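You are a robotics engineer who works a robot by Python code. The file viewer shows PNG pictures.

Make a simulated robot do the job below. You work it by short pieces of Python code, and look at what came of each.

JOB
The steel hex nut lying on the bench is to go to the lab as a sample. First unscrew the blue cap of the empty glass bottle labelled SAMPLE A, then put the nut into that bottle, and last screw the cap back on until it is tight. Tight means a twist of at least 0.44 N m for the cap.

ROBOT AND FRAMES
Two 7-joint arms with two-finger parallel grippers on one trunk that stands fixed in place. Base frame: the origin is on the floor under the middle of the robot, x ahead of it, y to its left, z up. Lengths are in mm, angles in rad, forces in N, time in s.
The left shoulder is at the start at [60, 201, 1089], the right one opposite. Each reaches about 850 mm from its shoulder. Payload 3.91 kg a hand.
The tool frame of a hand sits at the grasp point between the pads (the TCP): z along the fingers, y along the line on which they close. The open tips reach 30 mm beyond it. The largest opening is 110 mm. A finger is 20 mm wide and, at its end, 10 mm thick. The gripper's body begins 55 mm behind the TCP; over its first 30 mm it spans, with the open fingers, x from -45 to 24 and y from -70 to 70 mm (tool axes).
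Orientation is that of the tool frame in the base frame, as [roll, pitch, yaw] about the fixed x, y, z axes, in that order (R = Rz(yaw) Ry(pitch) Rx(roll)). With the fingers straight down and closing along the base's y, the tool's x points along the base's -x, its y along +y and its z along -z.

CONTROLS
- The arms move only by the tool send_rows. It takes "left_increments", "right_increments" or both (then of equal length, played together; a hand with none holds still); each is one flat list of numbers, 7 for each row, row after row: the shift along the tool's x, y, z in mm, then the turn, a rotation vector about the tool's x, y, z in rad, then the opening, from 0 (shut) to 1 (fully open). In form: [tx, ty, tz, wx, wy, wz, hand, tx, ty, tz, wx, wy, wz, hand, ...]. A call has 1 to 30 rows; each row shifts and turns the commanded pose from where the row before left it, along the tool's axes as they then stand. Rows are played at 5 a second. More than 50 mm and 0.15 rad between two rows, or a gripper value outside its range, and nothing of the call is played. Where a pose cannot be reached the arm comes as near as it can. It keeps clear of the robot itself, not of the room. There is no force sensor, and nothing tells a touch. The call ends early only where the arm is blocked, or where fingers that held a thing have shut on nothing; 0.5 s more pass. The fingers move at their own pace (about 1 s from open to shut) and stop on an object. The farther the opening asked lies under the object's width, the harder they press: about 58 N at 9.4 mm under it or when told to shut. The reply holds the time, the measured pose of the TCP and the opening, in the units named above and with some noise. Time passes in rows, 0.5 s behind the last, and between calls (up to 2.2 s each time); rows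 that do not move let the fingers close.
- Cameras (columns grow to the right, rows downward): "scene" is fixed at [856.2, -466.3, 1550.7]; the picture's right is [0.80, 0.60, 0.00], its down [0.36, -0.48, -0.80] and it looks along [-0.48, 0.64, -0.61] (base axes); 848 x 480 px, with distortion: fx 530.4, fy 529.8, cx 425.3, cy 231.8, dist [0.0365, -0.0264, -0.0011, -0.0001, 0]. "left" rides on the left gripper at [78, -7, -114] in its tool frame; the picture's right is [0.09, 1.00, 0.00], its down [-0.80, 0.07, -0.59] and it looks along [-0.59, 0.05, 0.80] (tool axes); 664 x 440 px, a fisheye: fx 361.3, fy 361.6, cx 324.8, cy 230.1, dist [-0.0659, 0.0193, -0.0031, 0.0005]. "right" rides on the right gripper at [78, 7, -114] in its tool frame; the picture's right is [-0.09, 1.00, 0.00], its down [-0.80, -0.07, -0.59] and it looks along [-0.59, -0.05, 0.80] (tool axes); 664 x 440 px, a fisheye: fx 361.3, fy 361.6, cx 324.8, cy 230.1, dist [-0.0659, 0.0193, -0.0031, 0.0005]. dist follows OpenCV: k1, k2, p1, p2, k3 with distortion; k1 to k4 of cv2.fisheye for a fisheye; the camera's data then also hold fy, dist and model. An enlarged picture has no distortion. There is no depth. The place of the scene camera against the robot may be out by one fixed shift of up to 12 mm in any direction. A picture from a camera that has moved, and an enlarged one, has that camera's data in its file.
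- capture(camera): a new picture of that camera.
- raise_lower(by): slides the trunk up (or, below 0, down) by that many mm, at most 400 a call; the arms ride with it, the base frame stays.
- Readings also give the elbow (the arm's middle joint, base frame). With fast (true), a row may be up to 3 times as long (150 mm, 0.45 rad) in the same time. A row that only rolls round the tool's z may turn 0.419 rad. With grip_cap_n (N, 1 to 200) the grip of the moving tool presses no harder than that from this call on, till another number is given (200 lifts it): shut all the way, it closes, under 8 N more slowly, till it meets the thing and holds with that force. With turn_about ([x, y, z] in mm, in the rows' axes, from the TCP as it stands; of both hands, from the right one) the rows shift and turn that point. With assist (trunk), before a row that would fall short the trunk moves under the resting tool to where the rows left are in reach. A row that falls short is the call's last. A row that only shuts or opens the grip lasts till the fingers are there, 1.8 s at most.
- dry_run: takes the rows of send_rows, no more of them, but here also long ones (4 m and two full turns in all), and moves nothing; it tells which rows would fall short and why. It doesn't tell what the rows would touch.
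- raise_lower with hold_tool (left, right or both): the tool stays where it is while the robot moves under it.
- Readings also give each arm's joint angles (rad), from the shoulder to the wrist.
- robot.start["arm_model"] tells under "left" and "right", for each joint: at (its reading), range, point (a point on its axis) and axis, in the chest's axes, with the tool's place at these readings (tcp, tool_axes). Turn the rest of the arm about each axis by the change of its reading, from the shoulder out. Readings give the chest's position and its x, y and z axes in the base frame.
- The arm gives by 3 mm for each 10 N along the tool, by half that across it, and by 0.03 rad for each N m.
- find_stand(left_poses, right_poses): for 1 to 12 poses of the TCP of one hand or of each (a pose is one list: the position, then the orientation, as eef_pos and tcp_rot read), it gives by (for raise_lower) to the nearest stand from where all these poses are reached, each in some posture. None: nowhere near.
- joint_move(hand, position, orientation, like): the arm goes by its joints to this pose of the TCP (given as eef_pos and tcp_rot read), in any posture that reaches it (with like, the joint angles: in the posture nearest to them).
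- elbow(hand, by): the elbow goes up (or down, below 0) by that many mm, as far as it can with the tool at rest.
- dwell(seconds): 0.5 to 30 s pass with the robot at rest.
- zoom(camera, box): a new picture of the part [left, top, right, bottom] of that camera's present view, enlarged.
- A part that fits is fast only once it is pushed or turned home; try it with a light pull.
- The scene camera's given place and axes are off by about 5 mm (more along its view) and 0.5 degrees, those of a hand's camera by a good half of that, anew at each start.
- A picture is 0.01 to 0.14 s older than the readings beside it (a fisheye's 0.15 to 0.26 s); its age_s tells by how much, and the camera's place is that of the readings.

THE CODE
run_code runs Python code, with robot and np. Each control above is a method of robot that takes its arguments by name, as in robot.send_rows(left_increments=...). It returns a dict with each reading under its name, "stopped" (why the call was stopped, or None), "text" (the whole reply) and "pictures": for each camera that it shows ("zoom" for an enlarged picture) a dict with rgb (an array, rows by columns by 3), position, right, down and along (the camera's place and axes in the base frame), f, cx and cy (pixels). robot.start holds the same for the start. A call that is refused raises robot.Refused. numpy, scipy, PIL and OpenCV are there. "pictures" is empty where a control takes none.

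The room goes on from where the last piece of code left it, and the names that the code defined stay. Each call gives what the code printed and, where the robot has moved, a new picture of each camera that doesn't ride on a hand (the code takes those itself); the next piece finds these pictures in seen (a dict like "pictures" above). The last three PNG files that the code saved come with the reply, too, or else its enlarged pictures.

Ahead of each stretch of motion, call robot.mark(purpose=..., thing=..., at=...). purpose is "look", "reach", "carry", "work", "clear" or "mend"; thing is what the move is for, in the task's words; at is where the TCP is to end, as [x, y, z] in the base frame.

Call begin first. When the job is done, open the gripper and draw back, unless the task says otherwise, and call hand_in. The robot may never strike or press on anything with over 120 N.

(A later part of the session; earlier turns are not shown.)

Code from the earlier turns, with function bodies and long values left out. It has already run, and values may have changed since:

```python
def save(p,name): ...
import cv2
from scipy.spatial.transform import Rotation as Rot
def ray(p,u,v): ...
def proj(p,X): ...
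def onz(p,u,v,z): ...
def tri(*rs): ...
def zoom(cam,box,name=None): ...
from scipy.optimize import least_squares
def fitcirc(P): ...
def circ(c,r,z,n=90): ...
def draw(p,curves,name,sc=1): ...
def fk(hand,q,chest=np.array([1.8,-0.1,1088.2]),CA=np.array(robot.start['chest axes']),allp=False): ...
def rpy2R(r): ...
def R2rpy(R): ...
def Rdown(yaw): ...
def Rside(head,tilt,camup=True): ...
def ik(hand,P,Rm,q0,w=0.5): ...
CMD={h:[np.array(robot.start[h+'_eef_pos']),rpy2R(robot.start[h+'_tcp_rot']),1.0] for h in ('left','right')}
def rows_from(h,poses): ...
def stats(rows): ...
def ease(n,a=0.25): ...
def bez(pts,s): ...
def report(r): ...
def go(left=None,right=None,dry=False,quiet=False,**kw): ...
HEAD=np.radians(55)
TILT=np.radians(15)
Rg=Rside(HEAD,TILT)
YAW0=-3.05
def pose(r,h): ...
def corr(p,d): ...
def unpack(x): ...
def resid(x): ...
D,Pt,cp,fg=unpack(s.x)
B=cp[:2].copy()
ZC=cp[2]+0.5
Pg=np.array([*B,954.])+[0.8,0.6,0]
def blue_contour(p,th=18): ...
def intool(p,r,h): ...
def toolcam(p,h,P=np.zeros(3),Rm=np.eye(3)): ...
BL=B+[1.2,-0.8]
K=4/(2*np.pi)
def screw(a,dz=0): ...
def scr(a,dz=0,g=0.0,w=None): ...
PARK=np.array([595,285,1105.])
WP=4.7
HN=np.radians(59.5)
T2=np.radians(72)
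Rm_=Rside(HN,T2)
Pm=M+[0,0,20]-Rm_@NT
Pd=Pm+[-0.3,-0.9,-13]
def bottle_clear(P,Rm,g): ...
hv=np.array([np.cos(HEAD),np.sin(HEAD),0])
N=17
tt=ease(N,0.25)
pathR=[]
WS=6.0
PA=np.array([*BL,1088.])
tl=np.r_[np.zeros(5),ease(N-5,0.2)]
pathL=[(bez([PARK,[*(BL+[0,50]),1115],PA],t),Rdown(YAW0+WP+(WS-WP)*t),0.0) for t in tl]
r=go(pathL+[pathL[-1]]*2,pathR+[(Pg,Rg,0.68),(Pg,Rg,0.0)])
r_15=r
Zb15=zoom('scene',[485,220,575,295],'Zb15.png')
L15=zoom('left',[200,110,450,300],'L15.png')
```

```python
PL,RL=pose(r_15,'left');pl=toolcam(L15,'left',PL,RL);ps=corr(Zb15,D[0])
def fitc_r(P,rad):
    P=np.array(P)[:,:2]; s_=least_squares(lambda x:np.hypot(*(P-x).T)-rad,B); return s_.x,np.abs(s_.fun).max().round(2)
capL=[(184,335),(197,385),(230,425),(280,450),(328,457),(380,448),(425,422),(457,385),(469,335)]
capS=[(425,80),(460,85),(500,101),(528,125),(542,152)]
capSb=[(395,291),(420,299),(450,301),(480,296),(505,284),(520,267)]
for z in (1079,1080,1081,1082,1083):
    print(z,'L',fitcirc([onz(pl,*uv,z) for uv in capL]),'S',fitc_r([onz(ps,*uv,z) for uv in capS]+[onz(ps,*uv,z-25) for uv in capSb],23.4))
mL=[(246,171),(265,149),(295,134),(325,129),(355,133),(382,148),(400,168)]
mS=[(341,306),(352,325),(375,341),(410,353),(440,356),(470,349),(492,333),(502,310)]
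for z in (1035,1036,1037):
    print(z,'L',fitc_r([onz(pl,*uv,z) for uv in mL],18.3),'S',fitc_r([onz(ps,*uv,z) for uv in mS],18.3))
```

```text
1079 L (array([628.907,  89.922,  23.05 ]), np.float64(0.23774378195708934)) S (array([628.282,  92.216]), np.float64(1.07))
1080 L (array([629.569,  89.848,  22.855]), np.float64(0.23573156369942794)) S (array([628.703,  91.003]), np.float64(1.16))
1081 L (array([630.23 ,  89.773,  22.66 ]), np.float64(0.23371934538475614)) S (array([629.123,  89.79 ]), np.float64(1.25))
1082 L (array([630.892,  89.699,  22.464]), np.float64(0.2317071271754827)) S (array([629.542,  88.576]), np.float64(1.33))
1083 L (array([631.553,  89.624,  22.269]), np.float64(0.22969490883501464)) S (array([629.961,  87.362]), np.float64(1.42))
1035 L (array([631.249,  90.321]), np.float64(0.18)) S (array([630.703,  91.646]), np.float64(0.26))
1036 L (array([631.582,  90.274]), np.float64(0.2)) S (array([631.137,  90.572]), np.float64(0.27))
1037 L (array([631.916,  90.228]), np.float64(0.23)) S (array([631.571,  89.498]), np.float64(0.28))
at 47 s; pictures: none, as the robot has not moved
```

```python
BL2=BL+[2.1,0.2]
ZS=1050.5
path=[(np.array([*(BL+(BL2-BL)*min(1,(i+1)/2)),z]),Rdown(YAW0+WS),0.0) for i,z in enumerate((1084,1077,1070,1063,1057,1053,ZS))]
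robot.mark(purpose='carry',thing='blue cap',at=[float(x) for x in path[-1][0]])
r=go(path); r_16=r
R16=zoom('right',[160,0,490,240],'R16.png');Zb16=zoom('scene',[465,245,590,355],'Zb16.png');L16=zoom('left',[200,110,450,300],'L16.png')
def capedge(p_):
    im=cv2.GaussianBlur(p_['rgb'],(0,0),1).astype(int);m=(im[...,2]-im[...,0])>22
    return [(x,)+(tuple(int(v) for v in np.where(m[:420,x])[0][[0,-1]]) if m[:420,x].any() else ()) for x in (200,250,280,300,330,400)]
print(capedge(R16))
```

```text
{'left_increments': (7, np.float64(7.1), np.float64(0.0))}
left [ 631.9   90.1 1051.6] err [-1.1 -0.9  1.1] roterr [ 0.005 -0.001  0.001] open 45.4 q [-0.651, 1.297, -1.422, 0.77, 0.923, 1.618, 2.81] elb [321.0, 50.7, 1245.1]
right [630.3  91.3 954.8] err [-0.2 -0.9  0.8] roterr [ 0.003 -0.006  0.001] open 69.1 q [0.063, 1.171, 0.407, 1.485, 2.07, 0.431, 0.031] elb [371.6, -265.6, 1206.3]
t 48.7 stopped None chest [3.0, 0.1, 1088.8]
[(200, 18, 336), (250, 80, 341), (280, 289, 340), (300,), (330,), (400,)]
at 49 s; pictures: scene, R16.png, Zb16.png, L16.png
```

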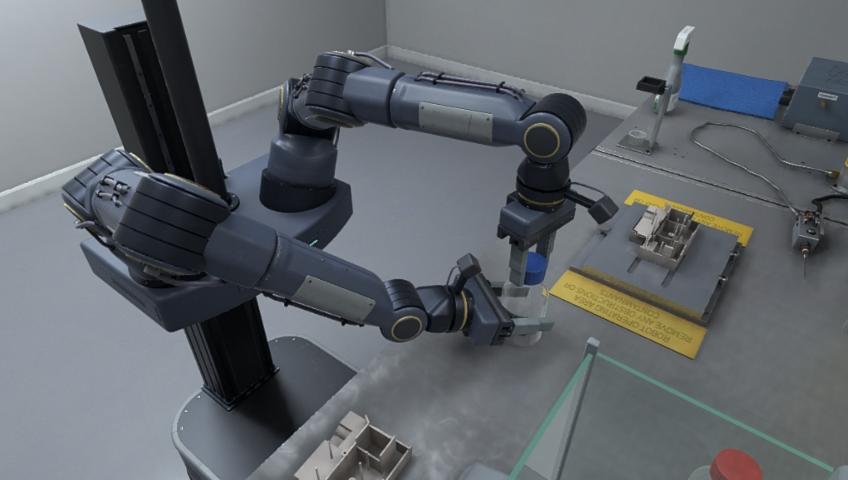

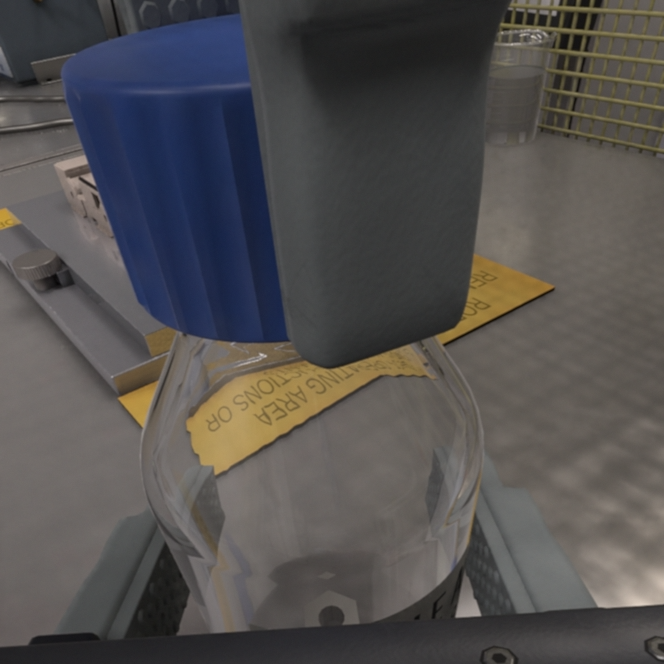

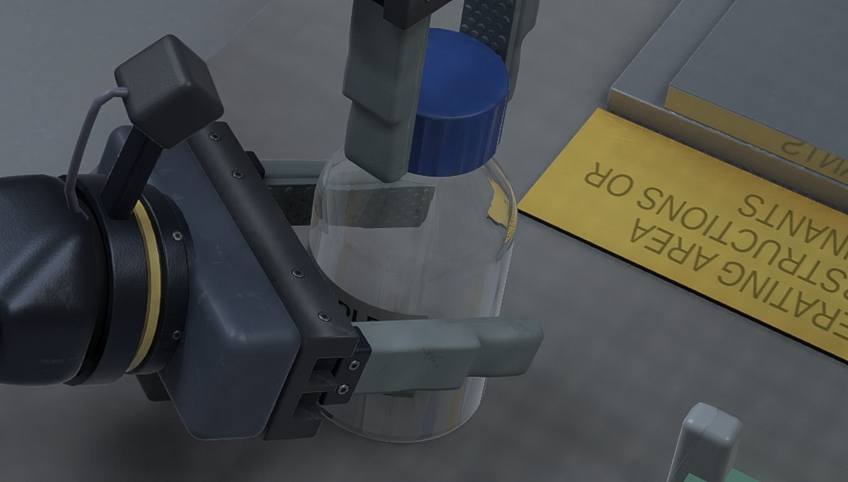

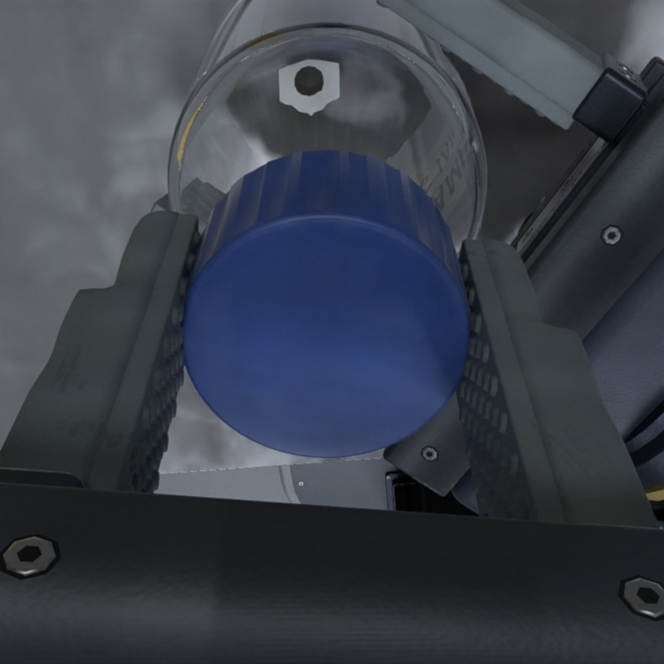

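```python
def cw(w,dz=0,g=0.0): return (np.array([*BL2,ZS-K*(WS-w)+dz]),Rdown(YAW0+w),g)
robot.mark(purpose='work',thing='blue cap',at=[float(x) for x in cw(0.9)[0]])
r=go([cw(WS-2.0*t) for t in ease(8,0.2)]); r_17=r
R17=zoom('right',[160,0,490,240],'R17.png');L17=zoom('left',[200,110,450,300],'L17.png')
print(capedge(R17))
```

```text
{'left_increments': (8, np.float64(0.2), np.float64(0.313))}
left [ 630.2   91.3 1050. ] err [-2.8  0.3  0.8] roterr [-0.003 -0.001  0.002] open 45.4 q [-0.621, 1.201, -1.154, 0.777, 0.675, 1.536, 0.885] elb [313.5, 69.7, 1268.8]
right [630.4  91.4 954.8] err [-0.1 -0.8  0.8] roterr [ 0.001 -0.006 -0.005] open 69.1 q [0.061, 1.171, 0.407, 1.485, 2.075, 0.433, 0.028] elb [371.3, -262.1, 1206.3]
t 50.7 stopped None chest [2.7, 0.1, 1088.5]
[(200, 35, 345), (250, 27, 351), (280, 24, 351), (300, 22, 348), (330, 21, 343), (400, 22, 315)]
at 51 s; pictures: scene, R17.png, L17.png
```

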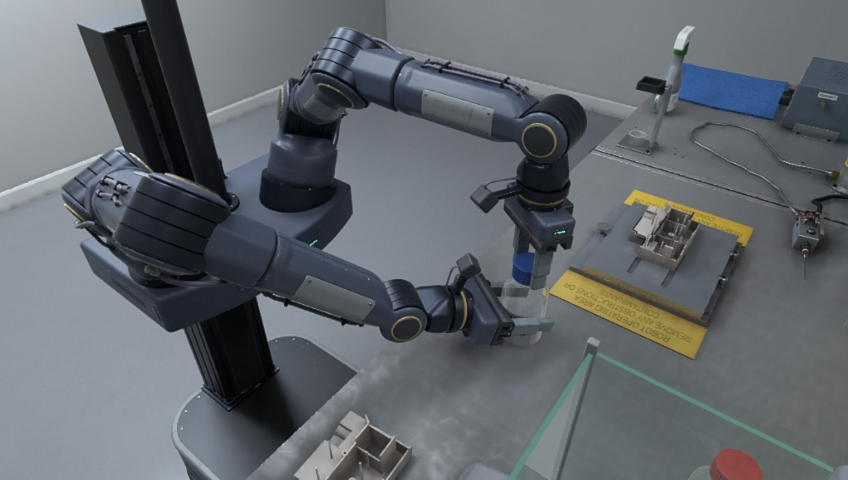

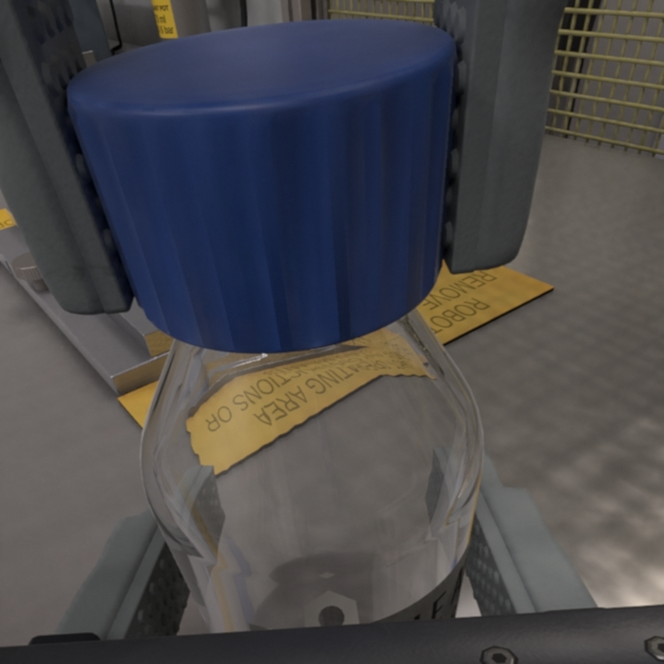

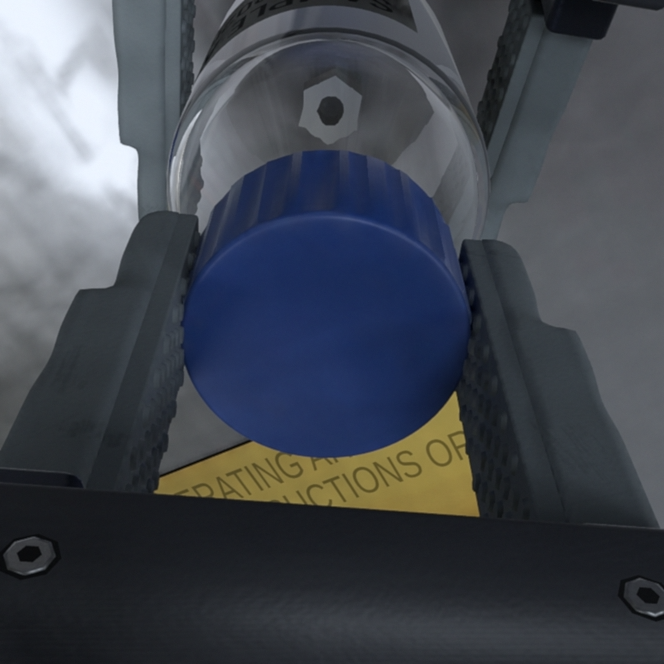

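```python
WE=0.7
r=go([cw(4.0+(WE-4.0)*t) for t in ease(11,0.18)]); r_18=r
R18=zoom('right',[160,0,490,240],'R18.png');L18=zoom('left',[200,110,450,300],'L18.png')
print(capedge(R18))
```

```text
{'left_increments': (11, np.float64(0.2), np.float64(0.366))}
left [ 631.1   91.9 1048.5] err [-1.9  0.9  1.4] roterr [0.005 0.003 0.006] open 45.4 q [-0.506, 1.072, -0.661, 0.773, 0.216, 1.457, -2.239] elb [320.3, 119.8, 1290.7]
right [630.   91.8 954.8] err [-0.5 -0.4  0.8] roterr [ 0.002 -0.004 -0.002] open 69.1 q [0.061, 1.169, 0.407, 1.487, 2.077, 0.433, 0.03] elb [369.7, -263.6, 1205.7]
t 53.1 stopped None chest [2.8, 0.3, 1088.4]
[(200, 55, 358), (250, 47, 366), (280, 44, 364), (300, 42, 363), (330, 40, 357), (400, 43, 315)]
at 53 s; pictures: scene, R18.png, L18.png
```

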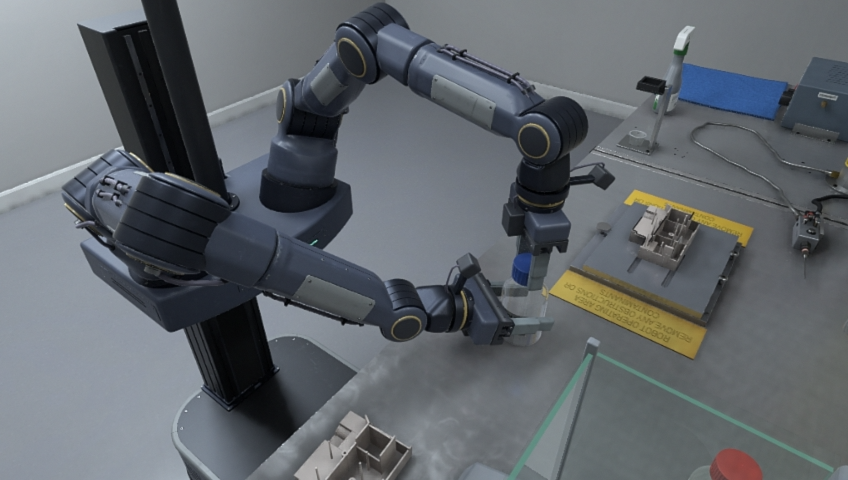

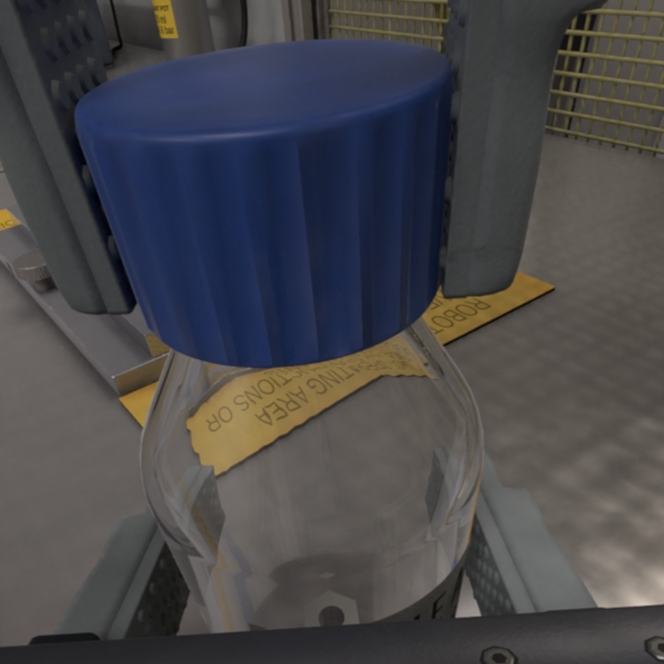

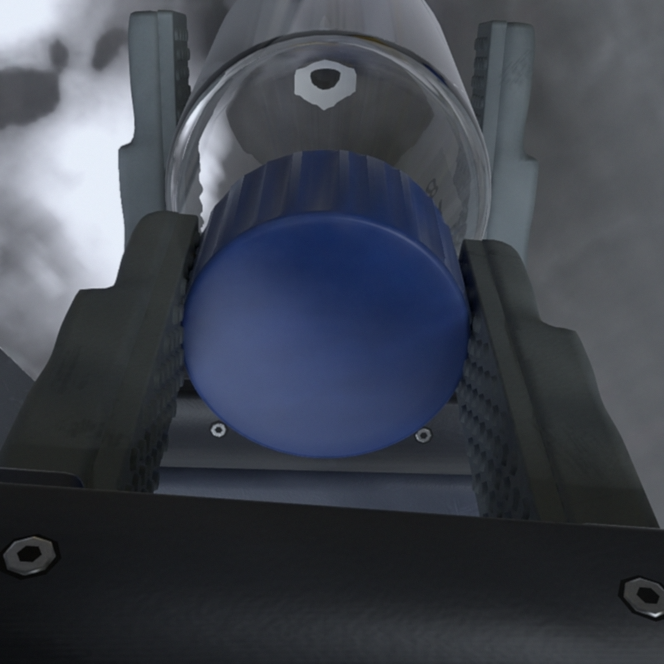

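```python
Z1=CMD['left'][0][2]+2.8; W2=3.7
def cw2(w,g=0.0): return (np.array([*BL2,Z1-K*(W2-w)]),Rdown(YAW0+w),g)
P0=CMD['left'][0].copy();P1_=np.array([*BL2,Z1])
path=[(P0,Rdown(YAW0+WE),0.56)]+[(P1_,Rdown(YAW0+WE+(W2-WE)*t),0.56) for t in ease(10,0.18)]+[cw2(W2,0.5),cw2(W2)]
r=go(path,grip_cap_n=35); L19=zoom('left',[200,110,450,300],'L19.png')
def tw(r): return [Rot.from_matrix(rpy2R(r[h+'_tcp_rot'])@CMD[h][1].T).as_rotvec()[2] for h in ('left','right')]
w=W2-1.5
r=go([cw2(W2-1.5*t) for t in ease(6,0.25)])
print(tw(r),capedge(zoom('right',[160,0,490,240])))
while tw(r)[0]<0.014 and w>0.9 and not r['stopped']:
    w-=0.12
    r=go([cw2(w)],quiet=True);print(round(w,2),np.round(tw(r),4),r['left_eef_pos'],r['left_opening'],r['right_opening'])
report(r)
R20=zoom('right',[160,0,490,240],'R20.png');L20=zoom('left',[200,110,450,300],'L20.png');print(capedge(R20))
```

```text
{'left_increments': (13, np.float64(2.8), np.float64(0.366))}
left [ 631.1   92.2 1048.4] err [-1.9  1.2 -1.5] roterr [ 0.004 -0.002  0.003] open 45.8 q [-0.62, 1.197, -1.136, 0.78, 0.653, 1.527, 0.59] elb [318.2, 71.1, 1268.0]
right [630.   91.7 954.8] err [-0.5 -0.5  0.8] roterr [-0.002 -0.004 -0.005] open 69.1 q [0.059, 1.169, 0.405, 1.487, 2.077, 0.431, 0.028] elb [369.7, -263.6, 1205.7]
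t 57.3 stopped None chest [3.2, 0.1, 1088.8]
{'left_increments': (6, np.float64(0.2), np.float64(0.333))}
left [ 631.4   91.8 1046.8] err [-1.6  0.8 -2.2] roterr [ 0.002 -0.003  0.004] open 45.8 q [-0.576, 1.131, -0.918, 0.782, 0.452, 1.482, -0.836] elb [314.9, 91.4, 1280.8]
right [630.   91.9 954.9] err [-0.5 -0.3  0.9] roterr [ 0.002 -0.    -0.002] open 69.1 q [0.061, 1.168, 0.407, 1.489, 2.077, 0.431, 0.031] elb [372.2, -265.2, 1208.6]
t 58.9 stopped None chest [3.1, 0.5, 1089.1]
[np.float64(0.004407341669675009), np.float64(-0.002459919192340837)] [(200,), (250,), (280,), (300, 50, 103), (330, 48, 317), (400, 53, 335)]
2.08 [ 0.003 -0.003] [631.3, 91.8, 1046.7] 45.8 69.1
1.96 [ 0.001 -0.001] [631.3, 92.0, 1046.6] 45.8 69.1
1.84 [ 0.005 -0.009] [631.3, 92.0, 1046.5] 45.8 69.1
1.72 [ 0.013 -0.014] [631.6, 91.6, 1046.4] 45.8 69.1
1.6 [ 0.022 -0.02 ] [631.5, 91.7, 1047.2] 45.8 69.1
left [ 631.5   91.7 1047.2] err [-1.5  0.7 -1.4] roterr [-0.005 -0.001  0.022] open 45.8 q [-0.545, 1.098, -0.796, 0.782, 0.346, 1.459, -1.375] elb [317.1, 106.4, 1287.6]
right [632.3  91.1 954.1] err [ 1.8 -1.1  0.1] roterr [ 0.002 -0.006 -0.02 ] open 69.1 q [0.047, 1.164, 0.391, 1.494, 2.133, 0.442, -0.007] elb [370.0, -263.5, 1211.9]
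t 61.6 stopped None chest [3.1, 0.6, 1089.1]
[(200, 117, 271), (250, 89, 373), (280, 78, 373), (300, 71, 371), (330, 62, 366), (400, 55, 311)]
at 62 s; pictures: scene, L19.png, R20.png, L20.png
```

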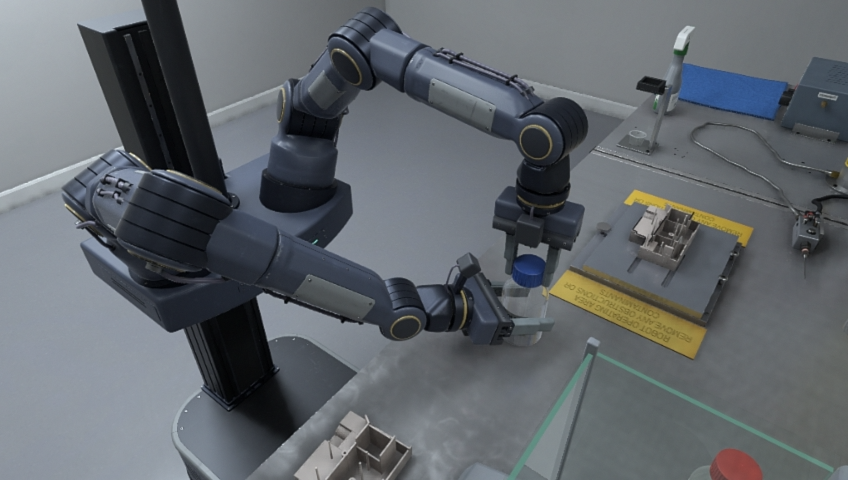

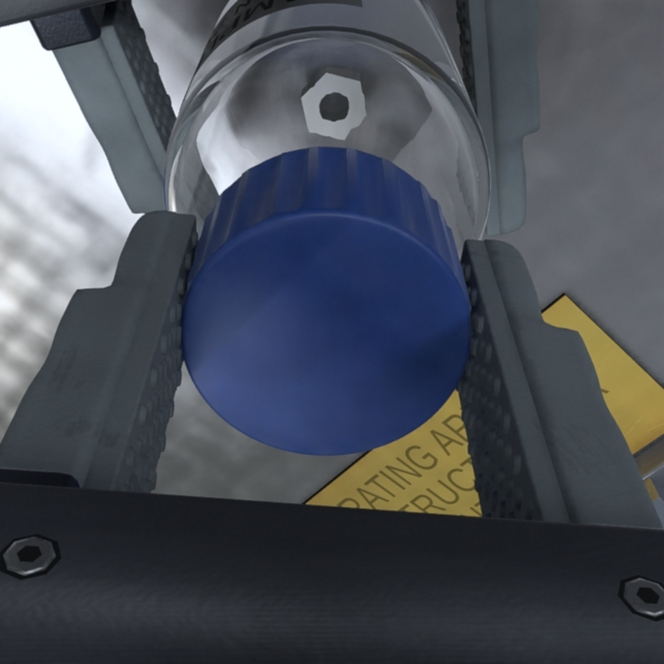

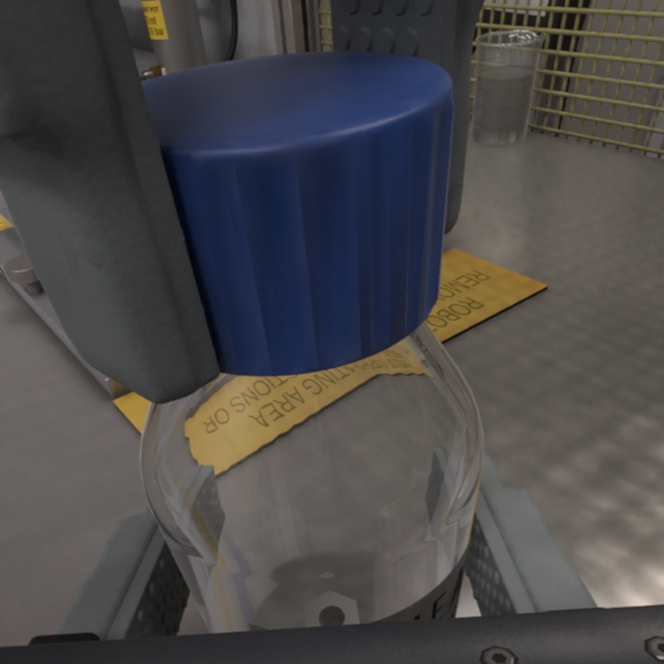

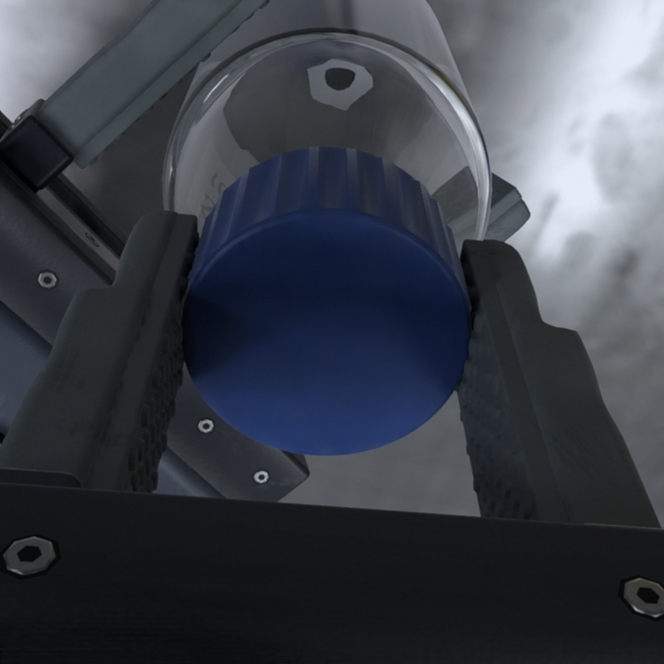

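```python
w-=0.12
r=go([cw2(w)]);print(np.round(tw(r),4))
R21=zoom('right',[160,0,490,240],'R21.png');L21=zoom('left',[200,110,450,300],'L21.png');print(capedge(R21))
```

```text
{'left_increments': (1, np.float64(0.1), np.float64(0.12))}
left [ 631.6   92.1 1047.2] err [-1.4  1.1 -1.3] roterr [-0.005 -0.004  0.023] open 45.8 q [-0.536, 1.091, -0.77, 0.784, 0.325, 1.454, -1.489] elb [316.2, 111.2, 1289.2]
right [632.8  90.7 953.9] err [ 2.3 -1.5 -0.1] roterr [-0.003 -0.005 -0.029] open 69.1 q [0.042, 1.162, 0.384, 1.497, 2.157, 0.447, -0.024] elb [372.1, -261.2, 1211.6]
t 62.1 stopped None chest [3.0, 0.6, 1089.1]
[ 0.023 -0.029]
[(200, 72, 339), (250, 93, 374), (280, 77, 374), (300, 75, 372), (330, 69, 366), (400, 56, 338)]
at 62 s; pictures: scene, R21.png, L21.png
```

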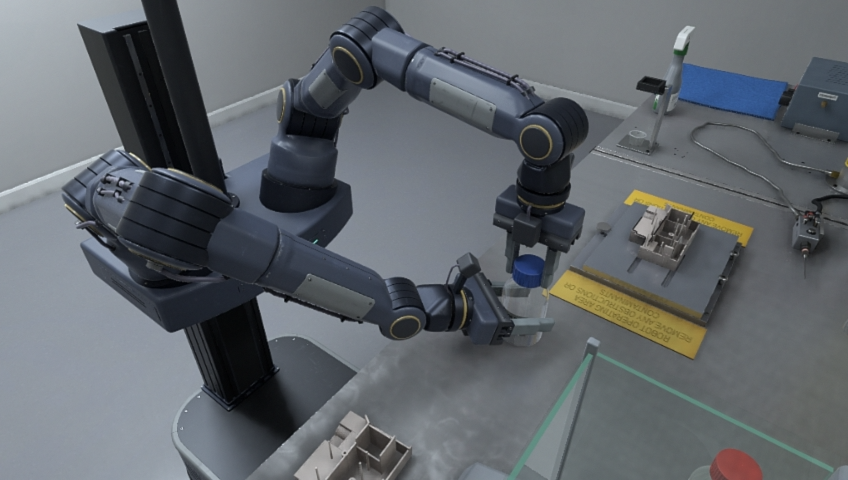

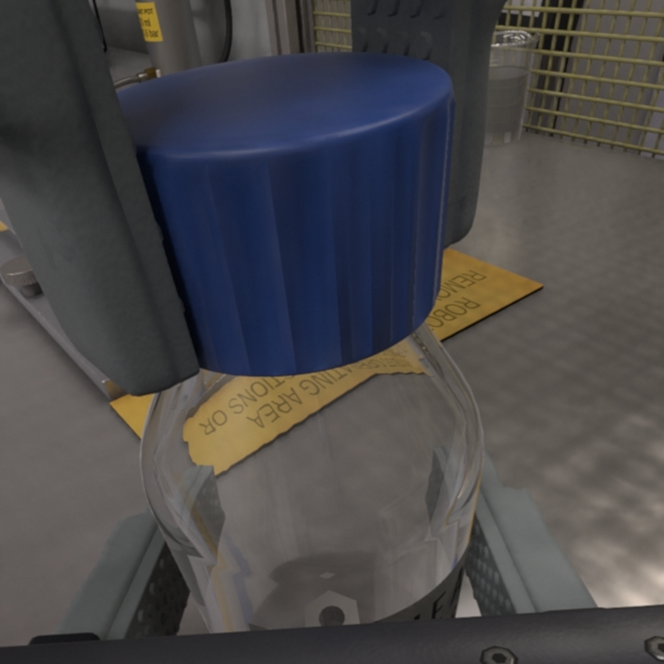

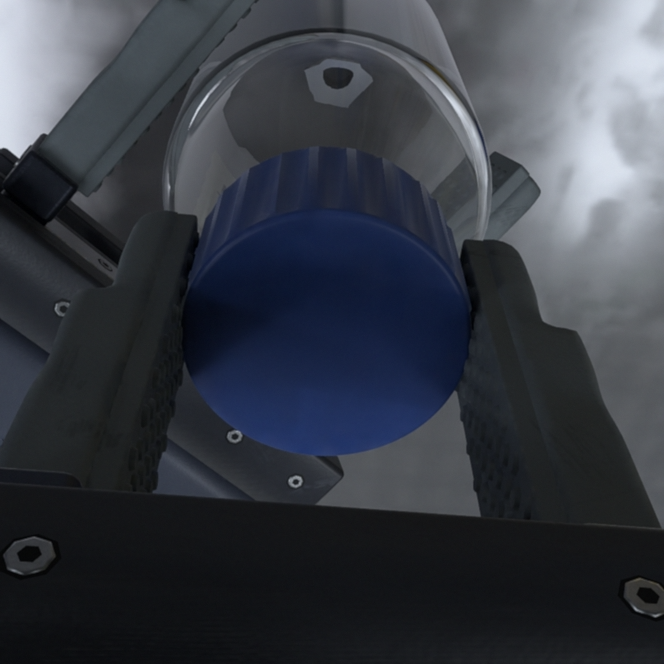

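```python
PL0,RL0=CMD['left'][0].copy(),CMD['left'][1]
PLe=PL0+[-50,70,130]; PRe=Pg-135*Rg[:,2]+[0,0,25]
robot.mark(purpose='clear',thing='blue cap and glass bottle labelled SAMPLE A',at=[float(x) for x in PRe])
tt=ease(9,0.35)
pathL=[(PL0,RL0,0.7),(PL0,RL0,0.7)]+[(bez([PL0,PL0+[0,0,70],PL0+[0,0,110],PLe],t),RL0,0.7+0.3*t) for t in tt]
pathR=[(Pg,Rg,0.0),(Pg,Rg,1.0)]+[(bez([Pg,Pg-80*Rg[:,2],PRe],t),Rg,1.0) for t in tt]
d=go(pathL,pathR,dry=True)
if 'every row' in d['text']:
    r=go(pathL,pathR)
    Zf=zoom('scene',[465,245,590,355]);R22=zoom('right',[160,0,490,240],'R22.png')
    draw(corr(Zf,D[0]),[circ(B,34.5,ZC-139),circ(B,cp[3],ZC-25),circ(B,cp[3],ZC-0.5)],'a.png',1.5)
```

```text
{'left_increments': (11, np.float64(26.7), np.float64(0.0)), 'right_increments': (11, np.float64(25.3), np.float64(0.0))}
every row is in reach
{'left_increments': (11, np.float64(26.7), np.float64(0.0)), 'right_increments': (11, np.float64(25.3), np.float64(0.0))}
left [ 580.4  159.4 1177.8] err [-2.6 -1.6 -0.7] roterr [-0.     0.002  0.   ] open 109.9 q [-0.592, 0.836, -0.874, 0.812, 0.26, 1.677, -1.613] elb [265.6, 146.7, 1350.6]
right [ 554.8  -15.6 1016.1] err [-0.9 -1.   2.2] roterr [ 0.    -0.003 -0.002] open 109.7 q [0.29, 0.801, 0.433, 1.897, 1.948, 0.518, 0.129] elb [292.9, -348.4, 1283.3]
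t 66.0 stopped None chest [3.3, 0.5, 1088.4]
at 66 s; pictures: scene, R22.png, a.png
```

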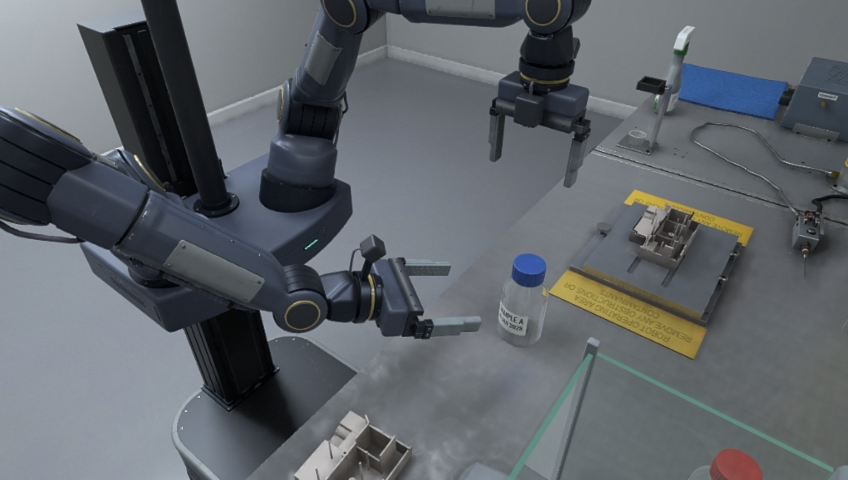

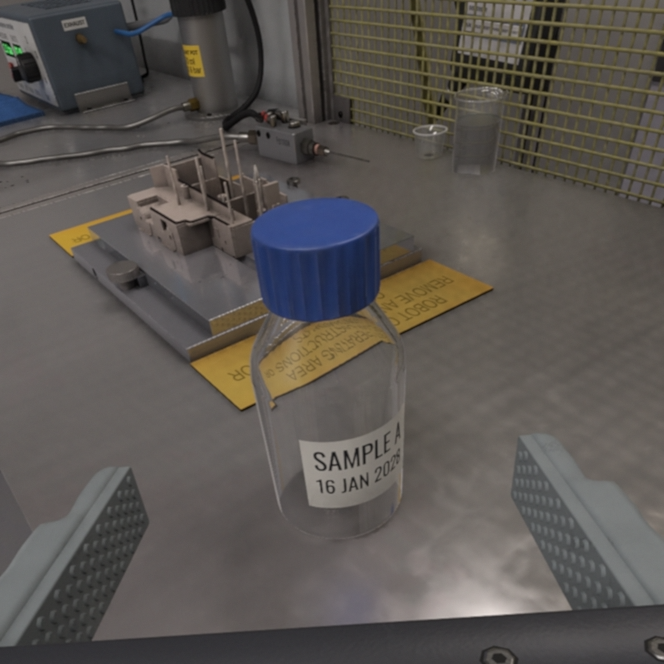

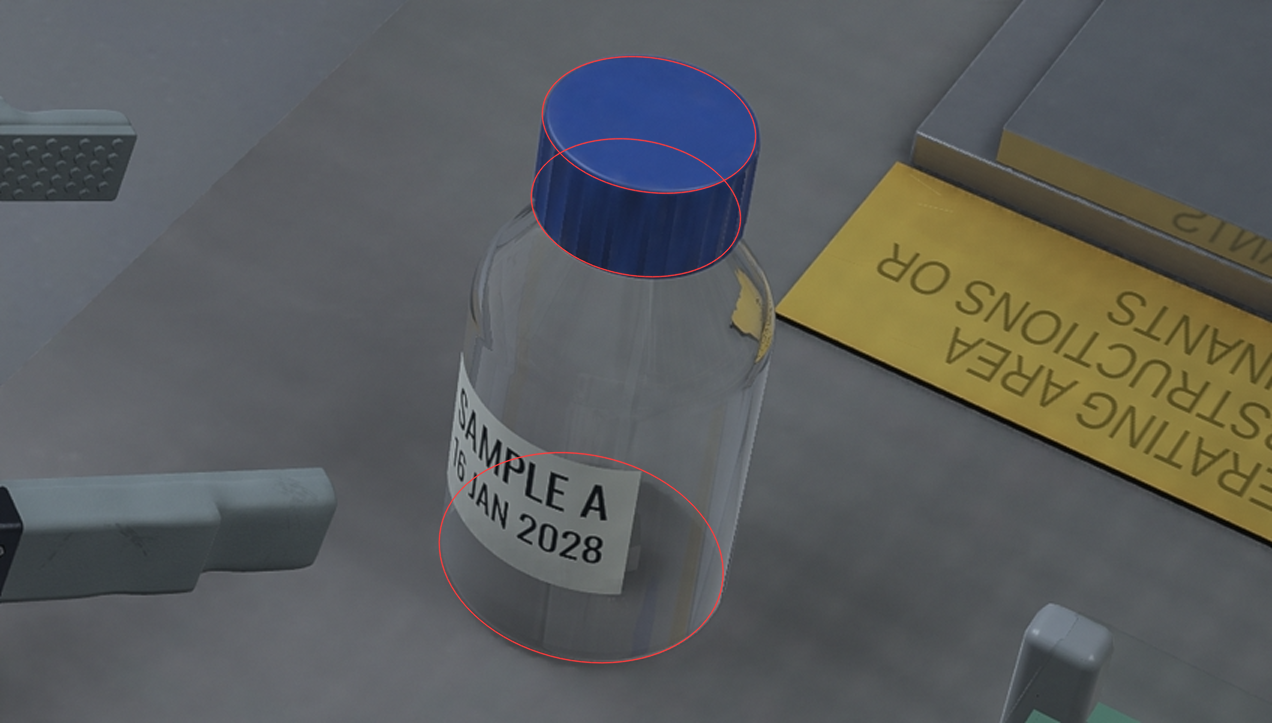

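Request:
hand_in()

```text
Handed in.
```

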